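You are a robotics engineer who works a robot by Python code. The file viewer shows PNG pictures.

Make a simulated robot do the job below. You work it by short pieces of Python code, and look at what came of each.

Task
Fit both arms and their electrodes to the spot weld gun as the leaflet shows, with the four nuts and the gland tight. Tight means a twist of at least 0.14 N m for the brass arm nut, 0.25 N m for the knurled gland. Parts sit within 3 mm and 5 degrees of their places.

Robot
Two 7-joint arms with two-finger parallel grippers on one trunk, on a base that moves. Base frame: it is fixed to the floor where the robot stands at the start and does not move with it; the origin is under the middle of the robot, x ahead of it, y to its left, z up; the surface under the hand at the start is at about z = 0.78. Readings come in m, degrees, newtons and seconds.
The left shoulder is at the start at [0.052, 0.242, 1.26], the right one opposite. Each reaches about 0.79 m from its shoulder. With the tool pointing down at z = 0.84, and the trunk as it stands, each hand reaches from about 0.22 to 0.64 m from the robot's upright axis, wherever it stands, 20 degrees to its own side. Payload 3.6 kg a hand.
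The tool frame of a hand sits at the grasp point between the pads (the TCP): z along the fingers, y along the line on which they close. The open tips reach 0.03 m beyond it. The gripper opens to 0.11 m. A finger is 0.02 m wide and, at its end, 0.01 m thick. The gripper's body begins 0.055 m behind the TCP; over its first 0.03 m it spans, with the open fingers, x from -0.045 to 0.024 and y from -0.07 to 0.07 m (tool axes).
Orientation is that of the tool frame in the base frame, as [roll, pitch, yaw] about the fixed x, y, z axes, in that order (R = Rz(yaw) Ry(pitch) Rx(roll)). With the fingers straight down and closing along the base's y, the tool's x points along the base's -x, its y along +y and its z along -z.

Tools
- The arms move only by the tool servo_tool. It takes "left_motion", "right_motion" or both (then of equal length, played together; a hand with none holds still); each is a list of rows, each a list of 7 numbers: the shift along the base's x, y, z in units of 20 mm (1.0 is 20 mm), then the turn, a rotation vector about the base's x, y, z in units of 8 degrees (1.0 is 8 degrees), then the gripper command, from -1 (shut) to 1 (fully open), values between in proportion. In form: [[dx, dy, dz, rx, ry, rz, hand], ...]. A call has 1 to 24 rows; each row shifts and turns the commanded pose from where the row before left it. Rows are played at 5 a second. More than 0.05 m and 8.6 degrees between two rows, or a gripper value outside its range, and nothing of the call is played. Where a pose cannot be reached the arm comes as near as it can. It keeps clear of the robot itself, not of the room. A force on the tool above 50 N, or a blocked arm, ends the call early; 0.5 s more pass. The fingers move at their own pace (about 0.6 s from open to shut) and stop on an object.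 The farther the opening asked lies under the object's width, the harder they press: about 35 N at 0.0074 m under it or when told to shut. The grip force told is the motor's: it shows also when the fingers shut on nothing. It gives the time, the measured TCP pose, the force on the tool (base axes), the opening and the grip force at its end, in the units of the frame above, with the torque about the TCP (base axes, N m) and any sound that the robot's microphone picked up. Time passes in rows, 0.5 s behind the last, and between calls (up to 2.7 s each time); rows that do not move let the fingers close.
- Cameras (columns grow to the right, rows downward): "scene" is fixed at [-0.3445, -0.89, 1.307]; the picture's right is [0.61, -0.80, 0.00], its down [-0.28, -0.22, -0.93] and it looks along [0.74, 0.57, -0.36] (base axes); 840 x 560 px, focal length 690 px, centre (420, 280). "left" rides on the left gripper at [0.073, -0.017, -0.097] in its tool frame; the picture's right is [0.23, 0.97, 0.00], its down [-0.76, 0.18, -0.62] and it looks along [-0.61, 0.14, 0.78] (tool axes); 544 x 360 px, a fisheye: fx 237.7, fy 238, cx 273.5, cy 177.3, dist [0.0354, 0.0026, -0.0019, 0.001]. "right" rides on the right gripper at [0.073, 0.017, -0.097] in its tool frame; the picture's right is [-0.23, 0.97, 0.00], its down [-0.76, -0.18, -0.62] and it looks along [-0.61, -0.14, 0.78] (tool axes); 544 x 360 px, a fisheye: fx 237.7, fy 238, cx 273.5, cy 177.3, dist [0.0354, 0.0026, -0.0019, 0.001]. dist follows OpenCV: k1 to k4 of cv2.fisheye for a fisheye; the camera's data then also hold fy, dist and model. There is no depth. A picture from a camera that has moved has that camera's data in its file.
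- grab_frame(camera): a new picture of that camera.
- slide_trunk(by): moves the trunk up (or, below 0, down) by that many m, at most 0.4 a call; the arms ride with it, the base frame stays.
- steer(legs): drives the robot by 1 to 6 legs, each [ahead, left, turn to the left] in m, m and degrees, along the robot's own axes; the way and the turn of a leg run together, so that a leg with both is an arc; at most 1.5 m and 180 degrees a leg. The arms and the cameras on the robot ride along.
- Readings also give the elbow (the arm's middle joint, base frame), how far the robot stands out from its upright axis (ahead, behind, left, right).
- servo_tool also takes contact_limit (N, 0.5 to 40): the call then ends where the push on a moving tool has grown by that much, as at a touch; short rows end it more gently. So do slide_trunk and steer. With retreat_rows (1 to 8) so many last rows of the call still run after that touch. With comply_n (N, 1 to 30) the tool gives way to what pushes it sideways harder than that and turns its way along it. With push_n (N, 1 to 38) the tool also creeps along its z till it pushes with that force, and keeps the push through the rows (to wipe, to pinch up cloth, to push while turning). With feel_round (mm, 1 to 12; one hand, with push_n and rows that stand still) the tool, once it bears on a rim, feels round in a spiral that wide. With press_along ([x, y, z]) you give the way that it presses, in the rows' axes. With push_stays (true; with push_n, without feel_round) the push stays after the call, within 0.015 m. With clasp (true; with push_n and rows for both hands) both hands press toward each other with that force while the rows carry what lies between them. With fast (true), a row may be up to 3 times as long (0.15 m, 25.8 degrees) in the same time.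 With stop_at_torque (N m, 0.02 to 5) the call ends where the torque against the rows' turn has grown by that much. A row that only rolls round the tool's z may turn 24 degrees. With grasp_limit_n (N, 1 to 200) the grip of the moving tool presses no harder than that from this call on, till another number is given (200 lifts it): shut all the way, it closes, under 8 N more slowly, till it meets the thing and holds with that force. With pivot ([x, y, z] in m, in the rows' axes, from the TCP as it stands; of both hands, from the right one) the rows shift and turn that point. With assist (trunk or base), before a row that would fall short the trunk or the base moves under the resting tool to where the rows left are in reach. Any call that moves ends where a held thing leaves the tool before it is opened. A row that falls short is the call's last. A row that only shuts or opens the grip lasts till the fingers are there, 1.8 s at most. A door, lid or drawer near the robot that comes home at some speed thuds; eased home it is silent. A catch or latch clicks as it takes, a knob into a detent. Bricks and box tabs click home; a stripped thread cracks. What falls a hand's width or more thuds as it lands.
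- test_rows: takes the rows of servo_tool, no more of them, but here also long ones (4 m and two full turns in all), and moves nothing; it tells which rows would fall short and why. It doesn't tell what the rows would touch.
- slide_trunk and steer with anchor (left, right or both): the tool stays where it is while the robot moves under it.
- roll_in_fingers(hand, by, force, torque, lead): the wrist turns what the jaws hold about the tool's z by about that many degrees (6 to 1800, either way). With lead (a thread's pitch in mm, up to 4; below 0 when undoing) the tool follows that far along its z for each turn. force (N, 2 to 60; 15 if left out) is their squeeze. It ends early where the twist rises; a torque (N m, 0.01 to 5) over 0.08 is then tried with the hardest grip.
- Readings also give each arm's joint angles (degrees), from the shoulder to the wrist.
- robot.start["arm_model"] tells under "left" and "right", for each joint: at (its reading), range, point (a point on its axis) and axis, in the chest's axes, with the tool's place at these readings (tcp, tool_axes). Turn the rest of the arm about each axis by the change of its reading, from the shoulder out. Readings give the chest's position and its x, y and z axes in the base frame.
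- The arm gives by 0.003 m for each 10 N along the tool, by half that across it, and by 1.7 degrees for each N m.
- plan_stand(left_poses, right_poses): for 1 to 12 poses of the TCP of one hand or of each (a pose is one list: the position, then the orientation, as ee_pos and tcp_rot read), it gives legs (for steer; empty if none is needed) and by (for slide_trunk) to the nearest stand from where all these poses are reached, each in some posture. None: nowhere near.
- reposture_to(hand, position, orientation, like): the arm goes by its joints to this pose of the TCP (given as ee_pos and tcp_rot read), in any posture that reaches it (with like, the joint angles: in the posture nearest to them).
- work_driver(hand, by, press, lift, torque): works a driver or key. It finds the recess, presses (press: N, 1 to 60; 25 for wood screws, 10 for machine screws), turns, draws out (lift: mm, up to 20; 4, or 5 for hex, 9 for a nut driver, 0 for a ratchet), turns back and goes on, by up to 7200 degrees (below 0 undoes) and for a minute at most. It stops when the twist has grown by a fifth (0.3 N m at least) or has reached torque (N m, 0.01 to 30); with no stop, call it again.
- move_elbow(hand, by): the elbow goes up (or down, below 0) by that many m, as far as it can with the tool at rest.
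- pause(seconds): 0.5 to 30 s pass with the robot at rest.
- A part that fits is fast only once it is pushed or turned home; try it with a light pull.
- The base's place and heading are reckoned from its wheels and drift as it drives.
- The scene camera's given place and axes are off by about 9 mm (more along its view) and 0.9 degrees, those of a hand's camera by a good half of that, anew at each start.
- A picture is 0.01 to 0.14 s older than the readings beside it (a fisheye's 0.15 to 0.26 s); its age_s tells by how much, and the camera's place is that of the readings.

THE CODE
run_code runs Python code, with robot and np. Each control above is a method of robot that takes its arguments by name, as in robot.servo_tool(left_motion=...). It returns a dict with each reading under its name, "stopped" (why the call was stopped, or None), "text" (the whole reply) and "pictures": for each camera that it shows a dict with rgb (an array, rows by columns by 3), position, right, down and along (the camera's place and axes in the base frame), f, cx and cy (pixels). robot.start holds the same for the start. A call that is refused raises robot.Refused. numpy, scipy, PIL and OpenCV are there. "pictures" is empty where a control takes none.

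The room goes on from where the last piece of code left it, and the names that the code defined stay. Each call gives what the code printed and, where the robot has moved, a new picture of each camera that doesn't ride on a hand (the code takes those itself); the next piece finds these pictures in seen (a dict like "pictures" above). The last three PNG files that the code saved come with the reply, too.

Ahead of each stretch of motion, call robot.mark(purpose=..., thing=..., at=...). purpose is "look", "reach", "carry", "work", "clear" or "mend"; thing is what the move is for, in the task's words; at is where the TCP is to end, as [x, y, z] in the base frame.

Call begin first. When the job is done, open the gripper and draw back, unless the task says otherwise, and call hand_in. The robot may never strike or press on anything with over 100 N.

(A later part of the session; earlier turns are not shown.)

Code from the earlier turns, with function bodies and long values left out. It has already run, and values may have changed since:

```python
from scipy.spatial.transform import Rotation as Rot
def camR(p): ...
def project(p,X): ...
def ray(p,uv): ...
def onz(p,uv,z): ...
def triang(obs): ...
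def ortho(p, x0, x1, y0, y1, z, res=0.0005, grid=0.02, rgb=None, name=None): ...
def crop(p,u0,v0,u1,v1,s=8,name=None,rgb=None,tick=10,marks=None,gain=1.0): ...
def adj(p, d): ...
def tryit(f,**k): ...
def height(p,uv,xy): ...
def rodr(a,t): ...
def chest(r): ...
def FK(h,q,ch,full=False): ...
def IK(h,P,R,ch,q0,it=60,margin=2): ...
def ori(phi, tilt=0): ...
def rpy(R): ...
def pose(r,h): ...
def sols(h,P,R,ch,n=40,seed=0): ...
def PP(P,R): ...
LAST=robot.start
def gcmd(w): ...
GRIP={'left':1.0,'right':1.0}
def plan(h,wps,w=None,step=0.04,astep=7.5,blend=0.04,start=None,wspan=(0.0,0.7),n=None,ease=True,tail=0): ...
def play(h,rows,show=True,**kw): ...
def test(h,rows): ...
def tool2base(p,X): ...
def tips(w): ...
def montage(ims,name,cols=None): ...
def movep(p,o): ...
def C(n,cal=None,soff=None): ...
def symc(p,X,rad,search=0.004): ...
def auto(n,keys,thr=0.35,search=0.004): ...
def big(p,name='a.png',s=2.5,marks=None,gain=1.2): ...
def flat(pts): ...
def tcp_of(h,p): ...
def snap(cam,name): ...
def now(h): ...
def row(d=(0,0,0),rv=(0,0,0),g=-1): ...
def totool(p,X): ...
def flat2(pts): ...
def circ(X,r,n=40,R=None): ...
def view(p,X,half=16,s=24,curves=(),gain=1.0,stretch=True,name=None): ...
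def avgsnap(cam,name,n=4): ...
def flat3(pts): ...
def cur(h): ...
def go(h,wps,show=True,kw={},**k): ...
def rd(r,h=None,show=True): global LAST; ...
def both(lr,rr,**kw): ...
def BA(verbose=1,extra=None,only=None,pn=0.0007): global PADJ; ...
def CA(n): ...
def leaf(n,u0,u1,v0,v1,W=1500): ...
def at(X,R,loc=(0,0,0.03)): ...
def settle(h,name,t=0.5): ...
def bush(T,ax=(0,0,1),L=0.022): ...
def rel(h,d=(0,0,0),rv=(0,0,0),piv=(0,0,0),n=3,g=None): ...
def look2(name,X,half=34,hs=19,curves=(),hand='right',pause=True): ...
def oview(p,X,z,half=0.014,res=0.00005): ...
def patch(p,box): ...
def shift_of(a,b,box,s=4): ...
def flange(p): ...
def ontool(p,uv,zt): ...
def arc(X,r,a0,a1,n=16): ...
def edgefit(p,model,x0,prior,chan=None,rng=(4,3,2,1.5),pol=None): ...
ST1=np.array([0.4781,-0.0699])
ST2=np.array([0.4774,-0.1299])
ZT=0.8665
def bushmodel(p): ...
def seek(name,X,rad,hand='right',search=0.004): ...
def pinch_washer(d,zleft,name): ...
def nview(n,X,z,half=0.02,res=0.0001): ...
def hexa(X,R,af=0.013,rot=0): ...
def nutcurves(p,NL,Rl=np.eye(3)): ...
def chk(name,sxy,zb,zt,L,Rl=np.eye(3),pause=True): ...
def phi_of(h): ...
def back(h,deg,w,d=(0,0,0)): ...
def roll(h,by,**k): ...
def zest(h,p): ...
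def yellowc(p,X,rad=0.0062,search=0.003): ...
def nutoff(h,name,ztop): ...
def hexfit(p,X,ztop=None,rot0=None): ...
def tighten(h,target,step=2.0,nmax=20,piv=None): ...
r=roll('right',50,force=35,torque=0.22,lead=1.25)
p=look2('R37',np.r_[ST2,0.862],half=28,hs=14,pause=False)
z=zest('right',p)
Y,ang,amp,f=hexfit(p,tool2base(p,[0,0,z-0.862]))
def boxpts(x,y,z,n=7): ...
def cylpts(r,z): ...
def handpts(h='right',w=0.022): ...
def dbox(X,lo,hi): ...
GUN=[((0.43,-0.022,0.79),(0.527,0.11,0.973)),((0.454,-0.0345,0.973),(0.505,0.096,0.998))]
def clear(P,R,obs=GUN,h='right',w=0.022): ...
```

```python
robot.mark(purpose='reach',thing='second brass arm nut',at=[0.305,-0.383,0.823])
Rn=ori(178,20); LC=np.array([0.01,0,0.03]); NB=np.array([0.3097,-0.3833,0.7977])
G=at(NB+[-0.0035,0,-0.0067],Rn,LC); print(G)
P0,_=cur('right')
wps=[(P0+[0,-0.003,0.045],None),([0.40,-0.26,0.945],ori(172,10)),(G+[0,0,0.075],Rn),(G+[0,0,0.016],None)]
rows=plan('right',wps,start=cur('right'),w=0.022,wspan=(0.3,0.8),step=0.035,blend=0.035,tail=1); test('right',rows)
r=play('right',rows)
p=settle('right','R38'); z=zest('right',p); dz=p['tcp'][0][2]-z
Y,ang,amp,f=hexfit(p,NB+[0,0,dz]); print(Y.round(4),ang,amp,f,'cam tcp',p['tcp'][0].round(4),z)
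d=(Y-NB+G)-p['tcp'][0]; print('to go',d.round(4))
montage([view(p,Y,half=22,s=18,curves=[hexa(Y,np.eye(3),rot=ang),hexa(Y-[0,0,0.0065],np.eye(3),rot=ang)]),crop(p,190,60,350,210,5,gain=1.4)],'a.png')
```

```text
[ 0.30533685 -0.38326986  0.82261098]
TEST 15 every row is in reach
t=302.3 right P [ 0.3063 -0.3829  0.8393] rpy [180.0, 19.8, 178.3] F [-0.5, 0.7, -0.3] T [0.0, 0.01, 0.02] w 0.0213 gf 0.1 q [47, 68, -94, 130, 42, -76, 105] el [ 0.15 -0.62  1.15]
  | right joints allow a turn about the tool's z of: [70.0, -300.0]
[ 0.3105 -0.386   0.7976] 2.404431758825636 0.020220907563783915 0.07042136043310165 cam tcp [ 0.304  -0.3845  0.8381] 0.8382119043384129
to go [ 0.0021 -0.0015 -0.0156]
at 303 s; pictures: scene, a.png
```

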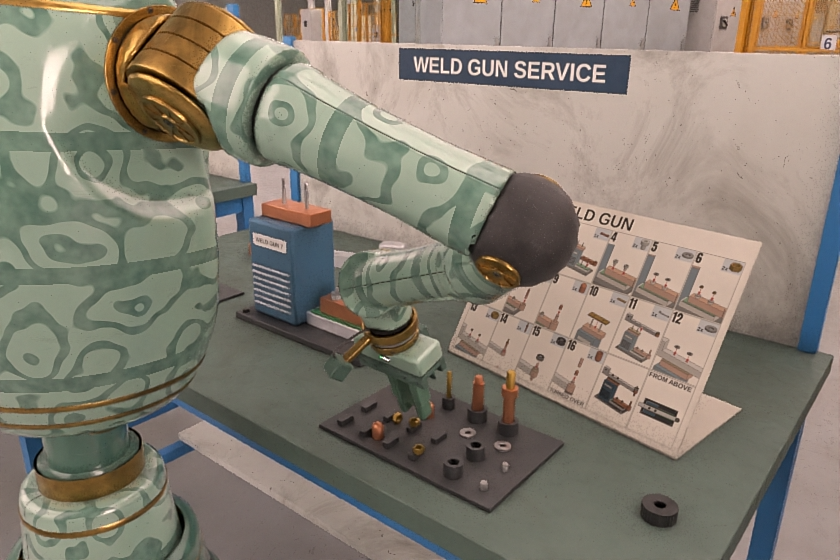

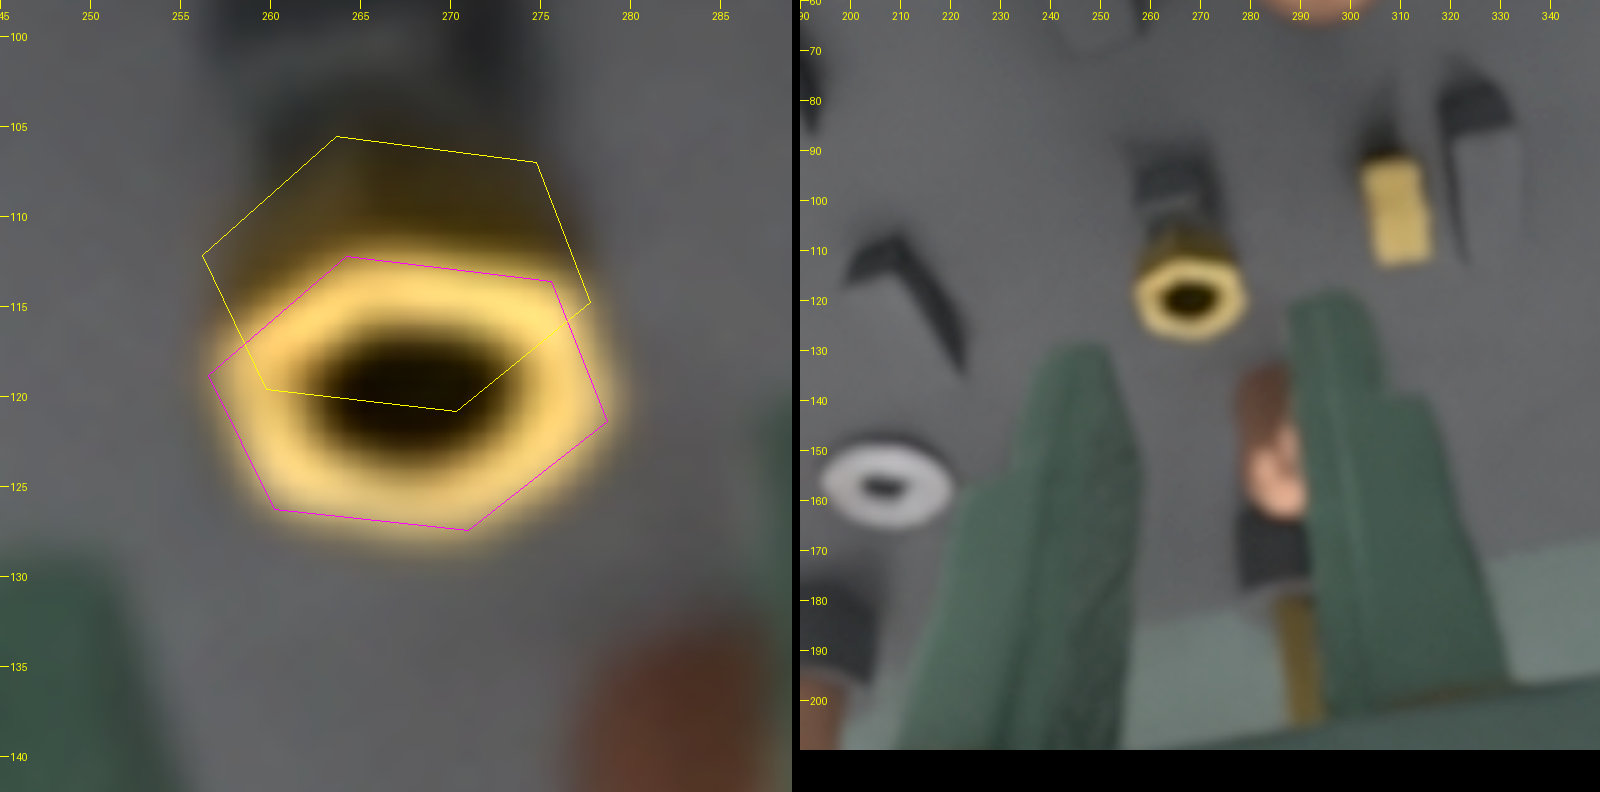

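```python
import inspect
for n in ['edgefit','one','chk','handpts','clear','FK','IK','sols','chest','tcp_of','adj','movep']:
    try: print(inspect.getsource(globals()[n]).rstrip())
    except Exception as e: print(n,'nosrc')
nB=np.array([0.3097,-0.3833,0.7977])
p=look2('R_b0',nB,half=60,hs=25,pause=False)
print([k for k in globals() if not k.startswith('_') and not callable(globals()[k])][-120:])
```

```text
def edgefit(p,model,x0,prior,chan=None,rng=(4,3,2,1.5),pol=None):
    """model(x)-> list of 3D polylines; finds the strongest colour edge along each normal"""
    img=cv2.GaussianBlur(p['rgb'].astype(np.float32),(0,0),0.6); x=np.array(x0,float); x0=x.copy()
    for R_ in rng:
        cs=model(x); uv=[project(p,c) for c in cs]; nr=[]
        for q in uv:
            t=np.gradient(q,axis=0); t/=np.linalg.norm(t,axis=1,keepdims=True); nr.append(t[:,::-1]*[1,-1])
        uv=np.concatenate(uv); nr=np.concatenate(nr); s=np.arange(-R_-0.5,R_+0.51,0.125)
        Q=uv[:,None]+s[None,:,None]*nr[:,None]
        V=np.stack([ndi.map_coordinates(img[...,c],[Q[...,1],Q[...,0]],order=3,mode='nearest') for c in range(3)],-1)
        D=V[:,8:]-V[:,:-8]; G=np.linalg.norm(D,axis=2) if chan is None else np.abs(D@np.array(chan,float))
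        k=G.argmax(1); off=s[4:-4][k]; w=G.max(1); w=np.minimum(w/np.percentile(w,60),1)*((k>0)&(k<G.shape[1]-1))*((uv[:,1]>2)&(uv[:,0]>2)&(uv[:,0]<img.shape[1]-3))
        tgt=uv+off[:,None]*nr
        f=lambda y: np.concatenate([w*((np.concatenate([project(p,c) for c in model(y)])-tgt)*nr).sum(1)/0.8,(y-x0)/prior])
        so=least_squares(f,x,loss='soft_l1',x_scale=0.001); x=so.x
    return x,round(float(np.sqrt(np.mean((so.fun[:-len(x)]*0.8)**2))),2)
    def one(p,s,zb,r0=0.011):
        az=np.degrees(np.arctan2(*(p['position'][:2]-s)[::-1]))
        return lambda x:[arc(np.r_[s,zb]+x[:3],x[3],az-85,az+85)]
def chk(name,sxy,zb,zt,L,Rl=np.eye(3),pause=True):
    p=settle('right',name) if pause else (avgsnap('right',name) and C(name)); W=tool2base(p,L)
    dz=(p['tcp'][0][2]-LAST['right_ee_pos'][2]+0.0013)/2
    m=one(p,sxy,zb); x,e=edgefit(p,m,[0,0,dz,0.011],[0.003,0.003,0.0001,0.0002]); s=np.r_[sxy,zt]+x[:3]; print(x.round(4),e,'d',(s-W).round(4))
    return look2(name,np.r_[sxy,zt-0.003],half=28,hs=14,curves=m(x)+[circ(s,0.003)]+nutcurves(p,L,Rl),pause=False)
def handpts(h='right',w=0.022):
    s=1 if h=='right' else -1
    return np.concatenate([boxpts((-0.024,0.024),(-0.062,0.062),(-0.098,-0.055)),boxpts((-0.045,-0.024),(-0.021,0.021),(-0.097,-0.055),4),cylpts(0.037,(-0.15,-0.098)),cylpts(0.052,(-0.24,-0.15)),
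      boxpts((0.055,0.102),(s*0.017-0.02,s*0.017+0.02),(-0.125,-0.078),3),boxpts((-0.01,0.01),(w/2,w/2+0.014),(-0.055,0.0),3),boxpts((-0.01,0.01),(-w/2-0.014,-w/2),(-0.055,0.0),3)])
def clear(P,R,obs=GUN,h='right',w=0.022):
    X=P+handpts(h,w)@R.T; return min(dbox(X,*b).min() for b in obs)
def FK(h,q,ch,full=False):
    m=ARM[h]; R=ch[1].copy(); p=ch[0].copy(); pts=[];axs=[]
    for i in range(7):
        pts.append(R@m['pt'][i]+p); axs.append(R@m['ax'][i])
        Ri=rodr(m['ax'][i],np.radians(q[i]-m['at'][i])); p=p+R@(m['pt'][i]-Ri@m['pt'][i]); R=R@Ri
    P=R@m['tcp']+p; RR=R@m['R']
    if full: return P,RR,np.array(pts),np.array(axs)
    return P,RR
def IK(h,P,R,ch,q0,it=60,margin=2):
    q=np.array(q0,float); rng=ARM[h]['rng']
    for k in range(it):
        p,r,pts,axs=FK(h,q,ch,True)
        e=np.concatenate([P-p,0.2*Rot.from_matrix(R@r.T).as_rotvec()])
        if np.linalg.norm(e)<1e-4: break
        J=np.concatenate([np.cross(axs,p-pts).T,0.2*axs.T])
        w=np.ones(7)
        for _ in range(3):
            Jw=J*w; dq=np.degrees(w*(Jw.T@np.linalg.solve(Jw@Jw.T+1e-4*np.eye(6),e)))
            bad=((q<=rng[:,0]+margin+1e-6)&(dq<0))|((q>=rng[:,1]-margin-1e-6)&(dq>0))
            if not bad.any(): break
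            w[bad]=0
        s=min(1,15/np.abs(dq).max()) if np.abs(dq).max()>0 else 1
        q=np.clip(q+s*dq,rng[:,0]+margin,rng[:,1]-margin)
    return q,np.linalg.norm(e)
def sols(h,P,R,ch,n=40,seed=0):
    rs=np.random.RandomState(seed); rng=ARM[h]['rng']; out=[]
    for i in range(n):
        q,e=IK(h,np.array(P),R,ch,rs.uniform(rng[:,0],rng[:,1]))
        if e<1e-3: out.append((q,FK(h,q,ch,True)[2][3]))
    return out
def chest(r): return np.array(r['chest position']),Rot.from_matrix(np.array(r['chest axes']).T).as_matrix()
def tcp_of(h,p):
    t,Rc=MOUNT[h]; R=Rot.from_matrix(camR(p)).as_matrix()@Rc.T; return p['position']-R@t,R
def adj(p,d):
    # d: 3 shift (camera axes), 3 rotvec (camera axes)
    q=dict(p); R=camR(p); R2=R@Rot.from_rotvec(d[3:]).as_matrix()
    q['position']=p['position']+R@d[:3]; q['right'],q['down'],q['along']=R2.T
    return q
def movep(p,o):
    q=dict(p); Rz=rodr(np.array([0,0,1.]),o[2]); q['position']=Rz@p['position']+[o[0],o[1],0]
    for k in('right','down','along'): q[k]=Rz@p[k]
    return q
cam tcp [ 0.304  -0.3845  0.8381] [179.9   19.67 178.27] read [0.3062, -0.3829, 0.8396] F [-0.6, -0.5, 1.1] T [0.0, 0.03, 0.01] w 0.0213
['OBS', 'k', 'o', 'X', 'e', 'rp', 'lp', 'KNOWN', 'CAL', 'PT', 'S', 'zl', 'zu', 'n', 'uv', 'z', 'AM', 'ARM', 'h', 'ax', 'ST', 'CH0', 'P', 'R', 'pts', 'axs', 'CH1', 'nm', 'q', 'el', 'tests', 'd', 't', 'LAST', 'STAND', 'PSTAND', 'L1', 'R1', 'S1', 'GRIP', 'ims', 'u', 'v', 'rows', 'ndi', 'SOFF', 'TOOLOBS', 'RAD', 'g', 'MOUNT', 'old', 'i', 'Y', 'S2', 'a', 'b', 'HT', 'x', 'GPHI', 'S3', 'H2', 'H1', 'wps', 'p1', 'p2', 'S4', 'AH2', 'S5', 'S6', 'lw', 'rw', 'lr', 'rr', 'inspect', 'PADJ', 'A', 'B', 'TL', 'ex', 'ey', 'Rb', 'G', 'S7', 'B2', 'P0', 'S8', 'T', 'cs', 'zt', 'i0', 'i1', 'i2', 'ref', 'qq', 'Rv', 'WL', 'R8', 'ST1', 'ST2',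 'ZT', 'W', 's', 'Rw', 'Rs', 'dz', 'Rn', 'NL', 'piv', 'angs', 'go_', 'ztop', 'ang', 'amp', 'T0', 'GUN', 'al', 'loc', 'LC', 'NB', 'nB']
at 303 s; pictures: a.png
```

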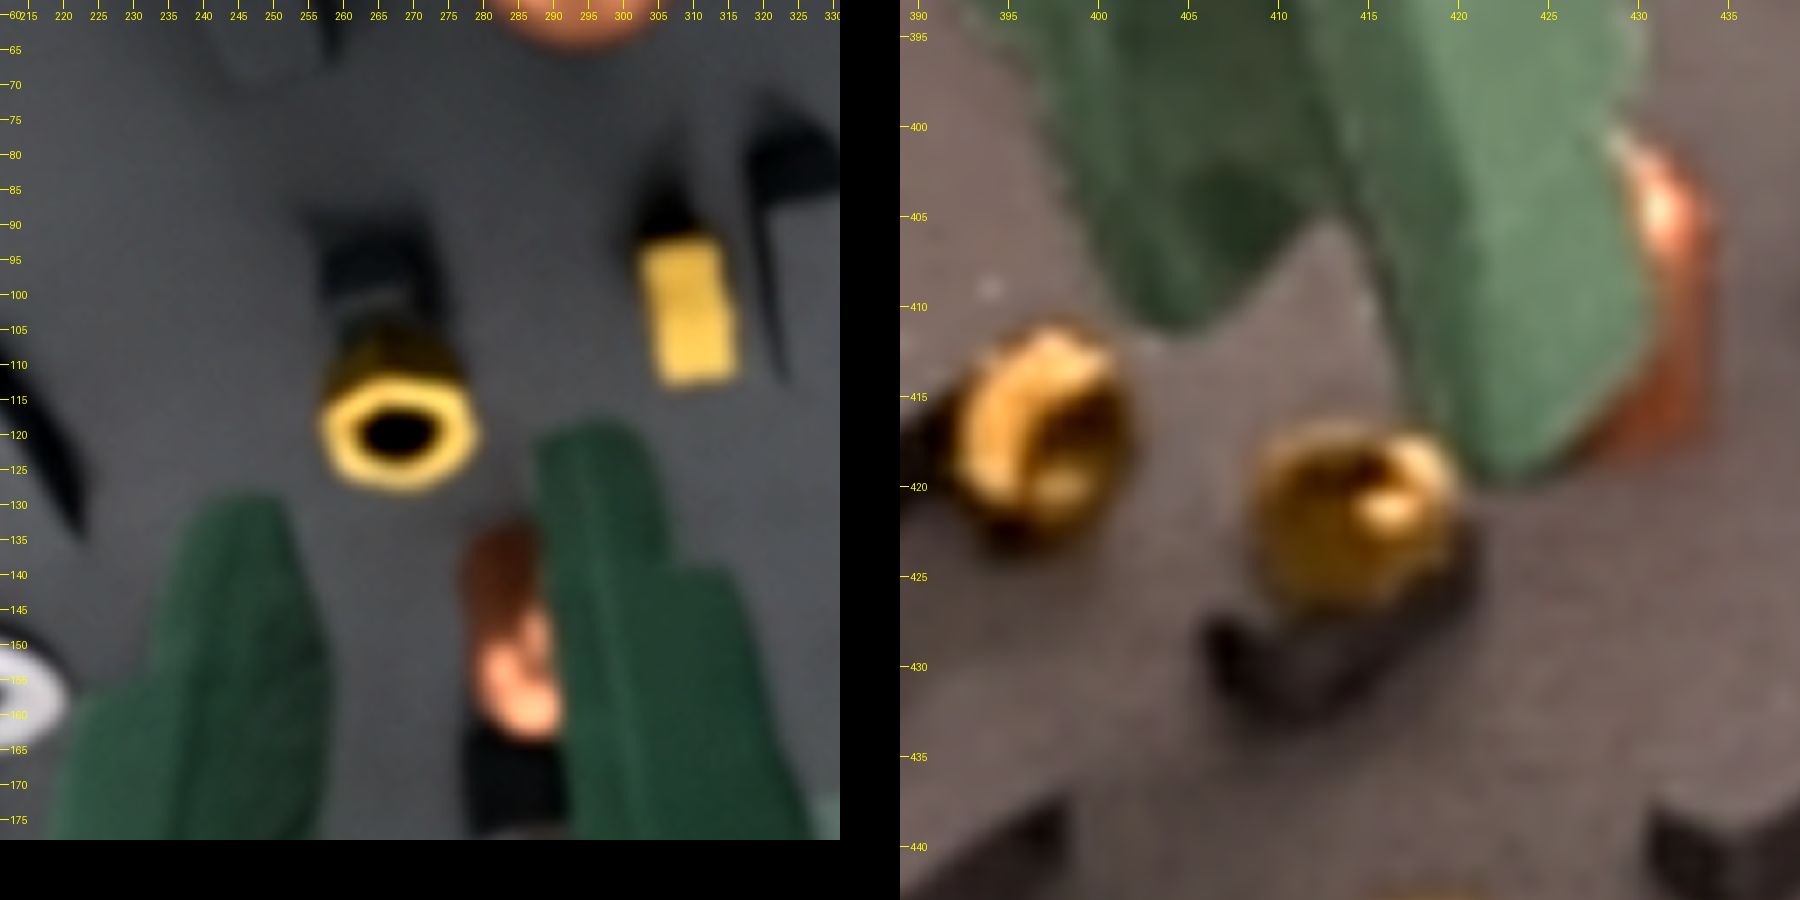

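```python
robot.mark(purpose='reach',thing='second brass arm nut',at=[0.3073,-0.3852,0.823])
g=GRIP['right']
r=play('right',[row((d[0]*0.6,d[1]*0.6,d[2]*0.4),g=g),row((d[0]*0.4,d[1]*0.4,d[2]*0.35),g=g),row((0,0,d[2]*0.25),g=g),row(g=g)],contact_limit=4)
p=look2('R_b1',nB,half=40,hs=20,pause=False)
Y,ang,amp,f=hexfit(p,nB); print(Y.round(4),ang,f, 'LC',tool2base(p,LC).round(4), 'nut in tool',totool(p,Y).round(4))
```

```text
t=304.1 right P [ 0.3082 -0.384   0.8253] rpy [179.9, 19.8, 178.3] F [0.5, 0.1, 0.7] T [-0.02, 0.01, 0.01] w 0.0213 gf 0.1 q [46, 67, -94, 127, 40, -73, 104] el [ 0.15 -0.62  1.14]
  | right joints allow a turn about the tool's z of: [140.0, -300.0]
cam tcp [ 0.3068 -0.386   0.8225] [-179.99   19.66  178.27] read [0.3082, -0.384, 0.8253] F [0.5, 0.1, 0.7] T [-0.02, 0.01, 0.01] w 0.0213
[ 0.3099 -0.3857  0.7977] 1.3779732162925988 0.08662882447242737 LC [ 0.3075 -0.386   0.7909] nut in tool [0.0054 0.0004 0.0244]
at 304 s; pictures: scene, a.png
```

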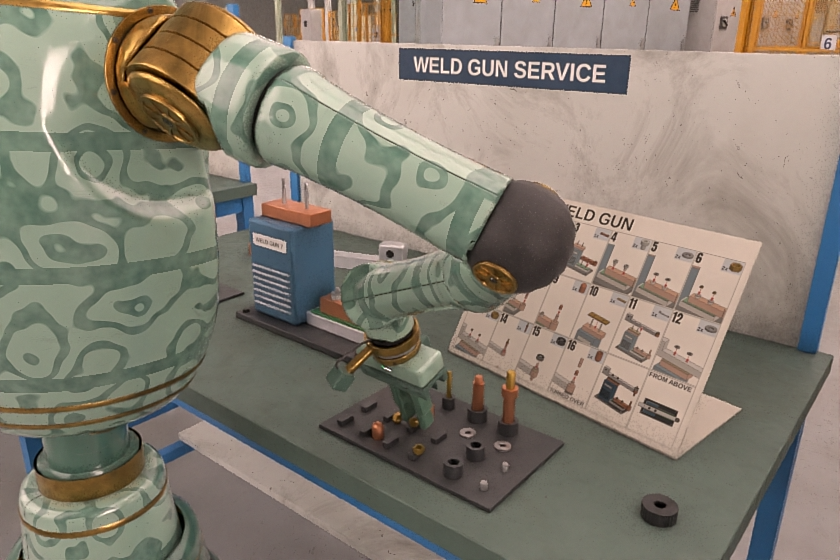

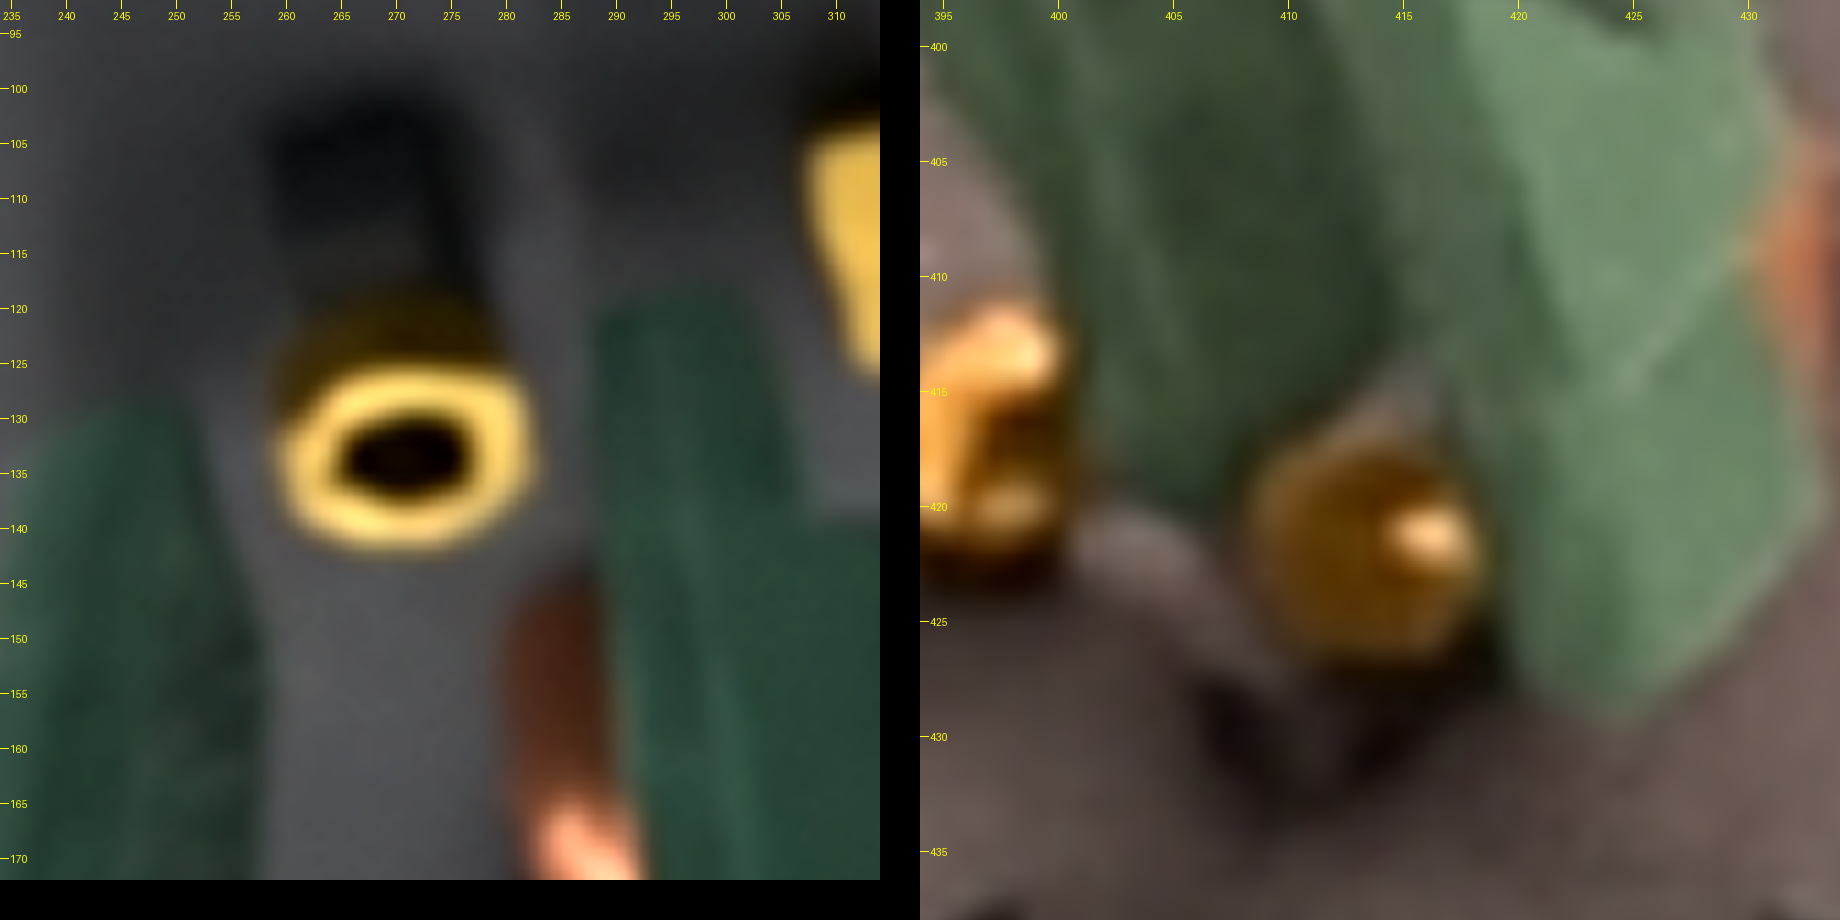

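```python
r=play('right',[row(g=gcmd(0.016)),row(g=-1),row(g=-1),row(g=-1)],grasp_limit_n=25)
p=look2('R_b2',nB,half=40,hs=20,pause=False)
Y,ang,amp,f=hexfit(p,nB+[0,-0.002,0]); print(Y.round(4),ang,f, 'LC',tool2base(p,LC).round(4), 'nut in tool',totool(p,Y).round(4))
```

```text
t=305.4 right P [ 0.3082 -0.3844  0.8252] rpy [179.7, 20.1, 178.1] F [-0.1, 0.0, 0.3] T [0.0, 0.03, -0.01] w 0.0125 gf 18.9 q [46, 67, -94, 128, 39, -73, 104] el [ 0.15 -0.62  1.14]
  | right joints allow a turn about the tool's z of: [140.0, -300.0]
cam tcp [ 0.3076 -0.3863  0.8222] [179.61  20.03 178.08] read [0.3082, -0.3844, 0.8252] F [-0.1, 0.0, 0.3] T [0.0, 0.03, -0.01] w 0.0125
[ 0.3106 -0.3864  0.7977] 59.789539103148954 0.08934074640274048 LC [ 0.3085 -0.3862  0.7906] nut in tool [ 0.0056 -0.0001  0.024 ]
at 305 s; pictures: scene, a.png
```

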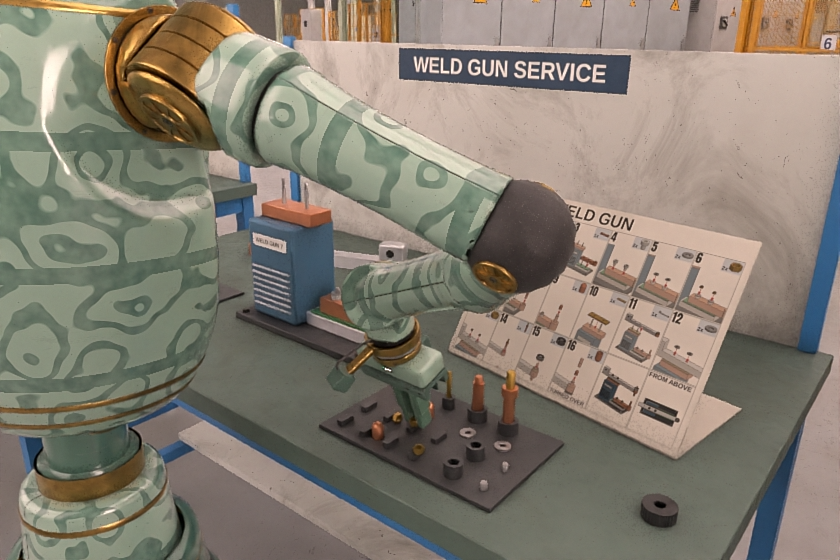

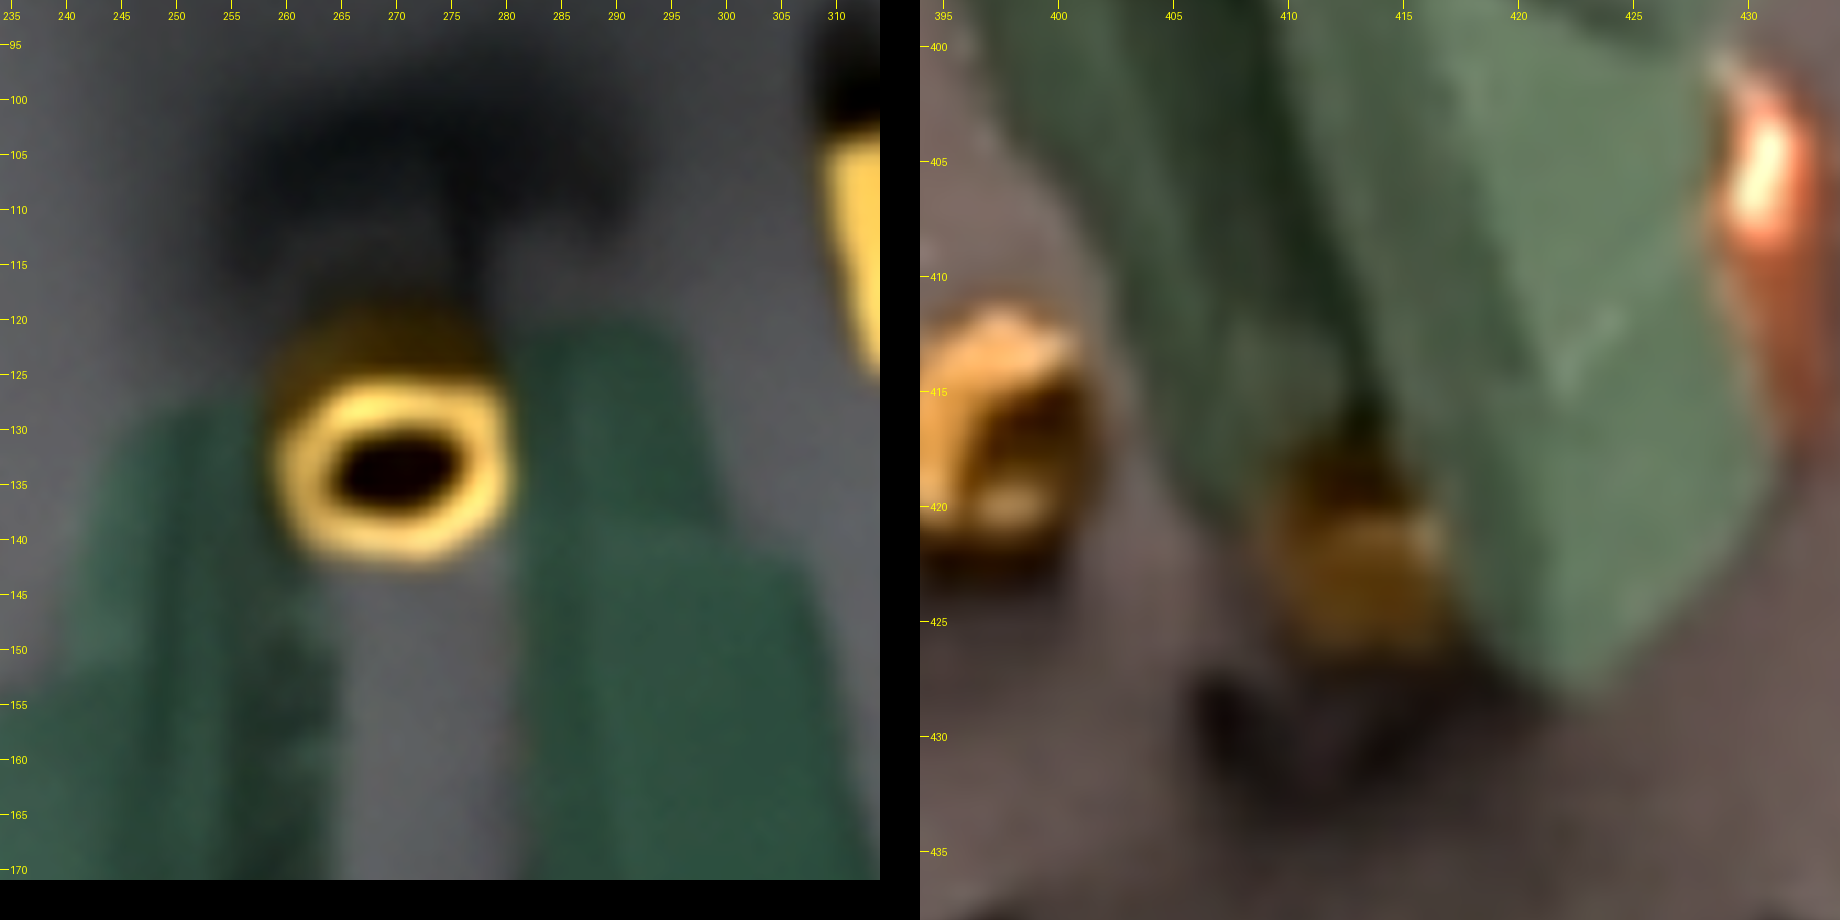

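```python
z=zest('right',p); dzc=z-p['tcp'][0][2]
Y,ang,amp,f=hexfit(p,np.array([0.3106,-0.3864,0.7977-dzc])); NL=totool(p,Y); print('NL',NL.round(4),dzc)
Rl=Rot.from_euler('y',20,degrees=True).as_matrix(); print((p['tcp'][1]@Rl).round(3))
NBt=NL+0.0065*Rl[:,2]
R1_=ori(299.4,20)
Ph=at(np.r_[ST1,ZT+0.007],R1_,NBt)
P0,R0=cur('right')
wps=[(P0+[0,0,0.05],R0),(np.array([0.37,-0.27,0.93]),ori(240,20)),(Ph+[0,-0.035,0.03],R1_),(Ph,R1_)]
rows=plan('right',wps,start=(P0,R0),blend=0.03)
def trace(h,rows,P0,R0):
    out=[(P0,R0)]
    for r_ in rows:
        P0=P0+np.array(r_[:3])*0.02; R0=Rot.from_rotvec(np.radians(np.array(r_[3:6])*8)).as_matrix()@R0; out.append((P0,R0))
    return out
print(len(rows),Ph.round(4),[round(clear(P,R),3) for P,R in trace('right',rows,P0,R0)])
test('right',rows)
for ph in (299.4,269.4,239.4):
    R=ori(ph,20); print(ph,[round(clear(at(np.r_[ST1,zb],R,NBt),R),4) for zb in (0.8635,0.856)])
```

```text
NL [ 0.005  -0.0003  0.0252] 0.0008595330875944551
[[-1.     0.031  0.001]
 [ 0.031  0.999  0.006]
 [-0.001  0.006 -1.   ]]
21 [ 0.4798 -0.0735  0.9053] [np.float64(0.324), np.float64(0.324), np.float64(0.321), np.float64(0.311), np.float64(0.302), np.float64(0.291), np.float64(0.281), np.float64(0.271), np.float64(0.261), np.float64(0.247), np.float64(0.233), np.float64(0.217), np.float64(0.196), np.float64(0.173), np.float64(0.15), np.float64(0.126), np.float64(0.104), np.float64(0.082), np.float64(0.061), np.float64(0.04), np.float64(0.019), np.float64(0.008)]
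TEST 21 every row is in reach
299.4 [np.float64(0.0124), np.float64(0.0133)]
269.4 [np.float64(0.0189), np.float64(0.021)]
239.4 [np.float64(0.0119), np.float64(0.0128)]
at 305 s; pictures: scene
```

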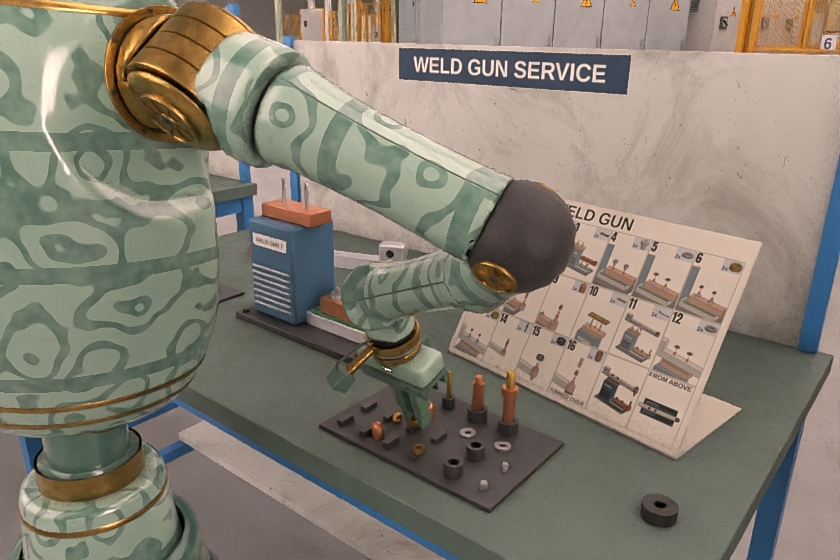

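```python
robot.mark(purpose='carry',thing='second brass arm nut',at=Ph.tolist())
r=play('right',rows)
p=chk('R_b3',ST1,0.8562,ZT,NL,Rl)
print('nut bottom',tool2base(p,NBt).round(4))
```

```text
t=309.9 right P [ 0.4806 -0.0722  0.906 ] rpy [-179.8, 20.3, -60.3] F [0.0, 0.6, 0.1] T [0.01, -0.04, 0.03] w 0.0125 gf 19.5 q [74, 8, -89, 66, 114, -83, -41] el [ 0.34 -0.36  1.15]
  | right joints allow a turn about the tool's z of: [240.0, -130.0]
[-0.0014  0.0002 -0.0001  0.011 ] 0.36 d [-0.0003 -0.0005 -0.0128]
cam tcp [ 0.4787 -0.0729  0.9046] [-179.74   20.14  -60.57] read [0.4804, -0.0725, 0.906] F [0.1, 0.0, 0.2] T [0.0, 0.01, -0.04] w 0.0125
nut bottom [ 0.4771 -0.0692  0.8727]
at 310 s; pictures: scene, a.png
```

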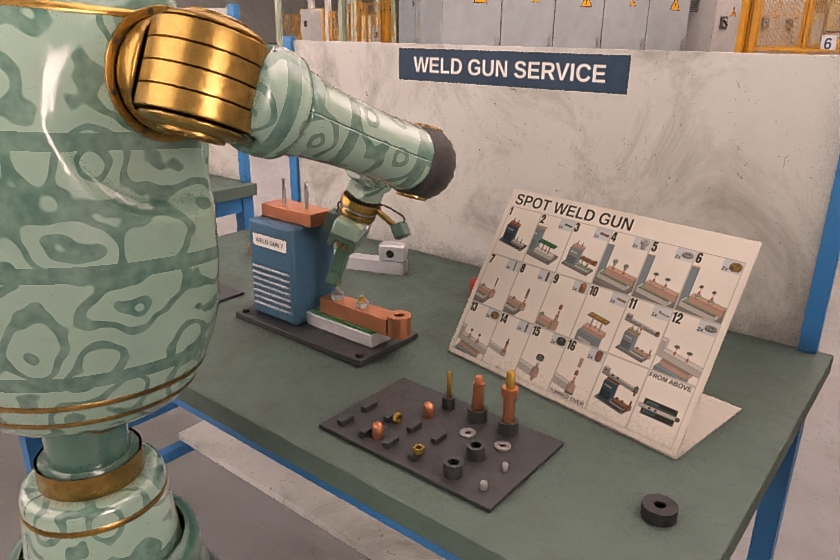

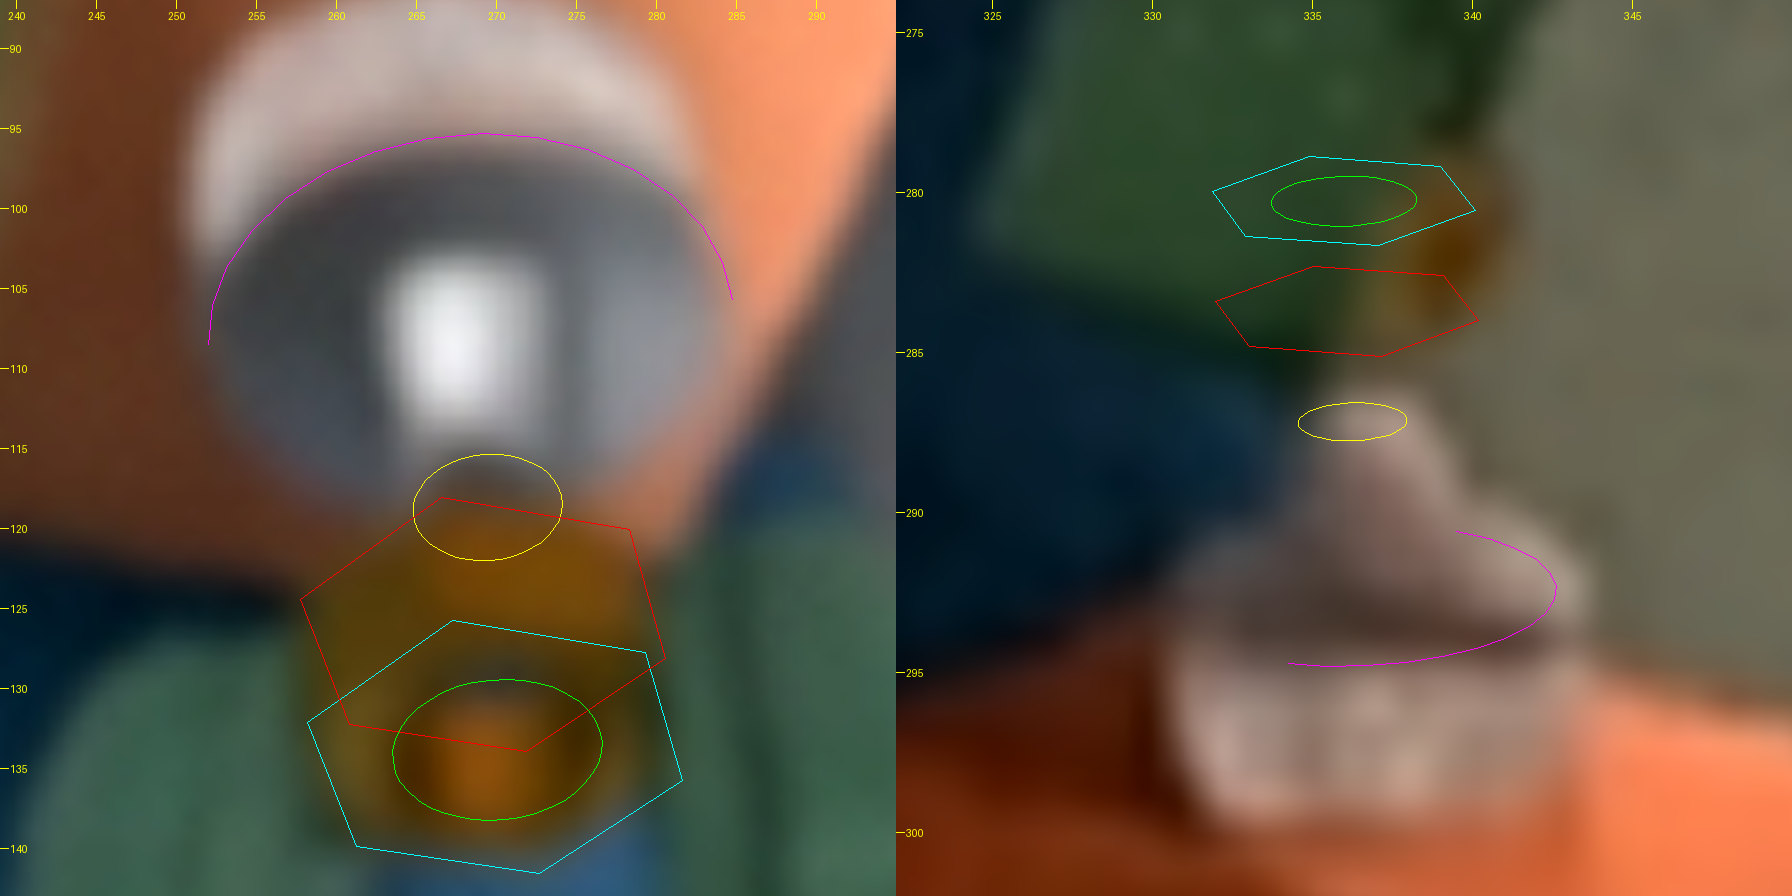

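```python
r=play('right',[row((-0.0001,-0.0008,-0.003))]+[row((0,0,-0.0015))]*7,contact_limit=4)
p=chk('R_b4',ST1,0.8562,ZT,NL,Rl,pause=False)
print('nut bottom',tool2base(p,NBt).round(4),'by reading',(pose(LAST,'right')[0]+p['tcp'][1]@NBt).round(4))
```

```text
t=312.8 right P [ 0.4794 -0.0723  0.8943] rpy [-179.8, 20.4, -60.7] F [2.0, 1.3, -1.3] T [0.07, -0.01, -0.01] w 0.0125 gf 19.8 q [73, 8, -89, 65, 113, -82, -42] el [ 0.34 -0.36  1.14]
  | right joints allow a turn about the tool's z of: [240.0, -130.0]
  | stopped in row 8 (right hand): the force on the tool changed by as much as was asked; the commanded pose now lies on the row's line, as far along as the tool got
[-0.0011  0.0007 -0.0005  0.011 ] 0.17 d [ 0.0003 -0.0002 -0.0006]
cam tcp [ 0.4783 -0.0727  0.892 ] [-179.76   20.19  -60.57] read [0.4794, -0.0723, 0.8943] F [2.0, 1.3, -1.3] T [0.07, -0.01, -0.01] w 0.0125
nut bottom [ 0.4767 -0.0689  0.8601] by reading [ 0.4778 -0.0686  0.8625]
at 313 s; pictures: scene, a.png
```

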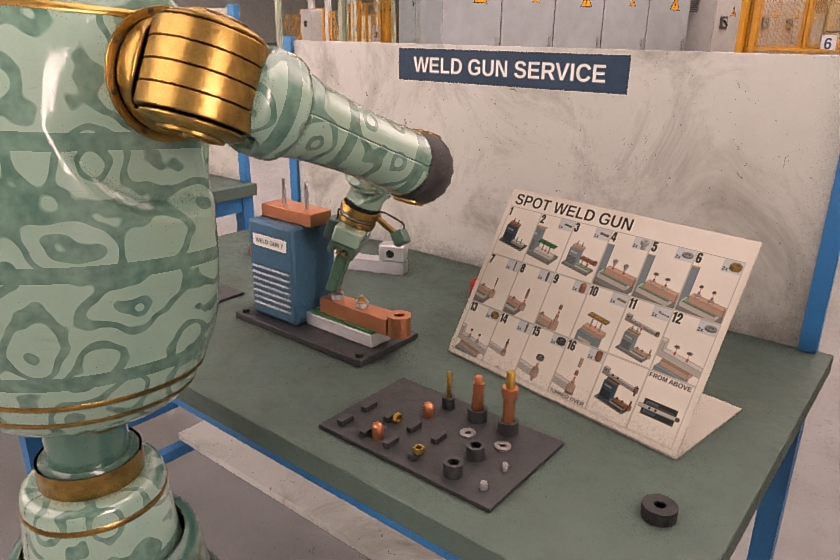

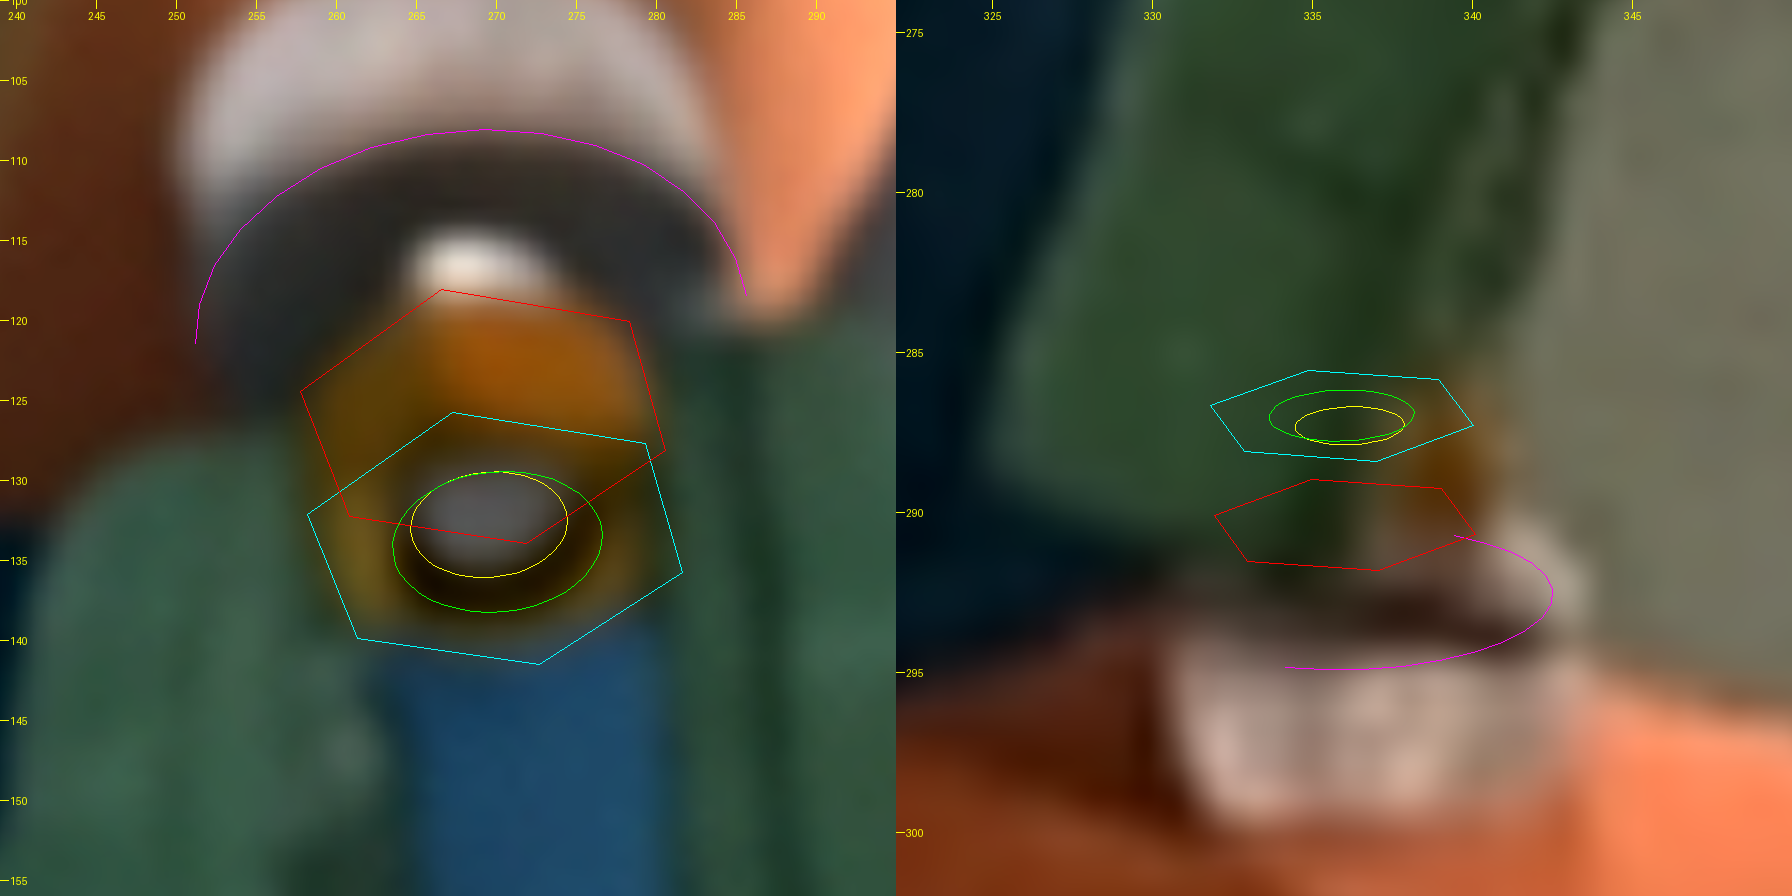

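```python
R=p['tcp'][1]; piv=R@NL
robot.mark(purpose='work',thing='second brass arm nut',at=at(np.r_[ST1,0.8675],ori(239.4,20),NL).tolist())
v=np.array([0.5,1,1,1,1,1,1,0.6]); v=v/v.sum()*60
r=play('right',[row(rv=(0,0,-a),g=-1) for a in v],pivot=piv.tolist(),push_n=4,press_along=[0,0,-1])
p=chk('R_b5',ST1,0.8562,ZT,NL,Rl,pause=False)
print('nut bottom',tool2base(p,NBt).round(4),'by reading',(pose(LAST,'right')[0]+p['tcp'][1]@NBt).round(4))
```

```text
t=314.9 right P [ 0.4774 -0.0725  0.893 ] rpy [-179.4, 20.6, -120.5] F [5.2, 4.0, 3.3] T [0.11, -0.2, -0.01] w 0.0125 gf 19.5 q [74, 14, -96, 86, 82, -68, 37] el [ 0.34 -0.39  1.14]
  | right joints allow a turn about the tool's z of: [140.0, -210.0]
[0.0014 0.0009 0.0005 0.0109] 0.24 d [-0.0004 -0.0003 -0.0004]
cam tcp [ 0.4773 -0.072   0.8926] [-179.43   20.58 -120.5 ] read [0.4774, -0.0725, 0.893] F [5.2, 4.0, 3.3] T [0.11, -0.2, -0.01] w 0.0125
nut bottom [ 0.48   -0.0687  0.8608] by reading [ 0.4801 -0.0691  0.8612]
at 315 s; pictures: scene, a.png
```

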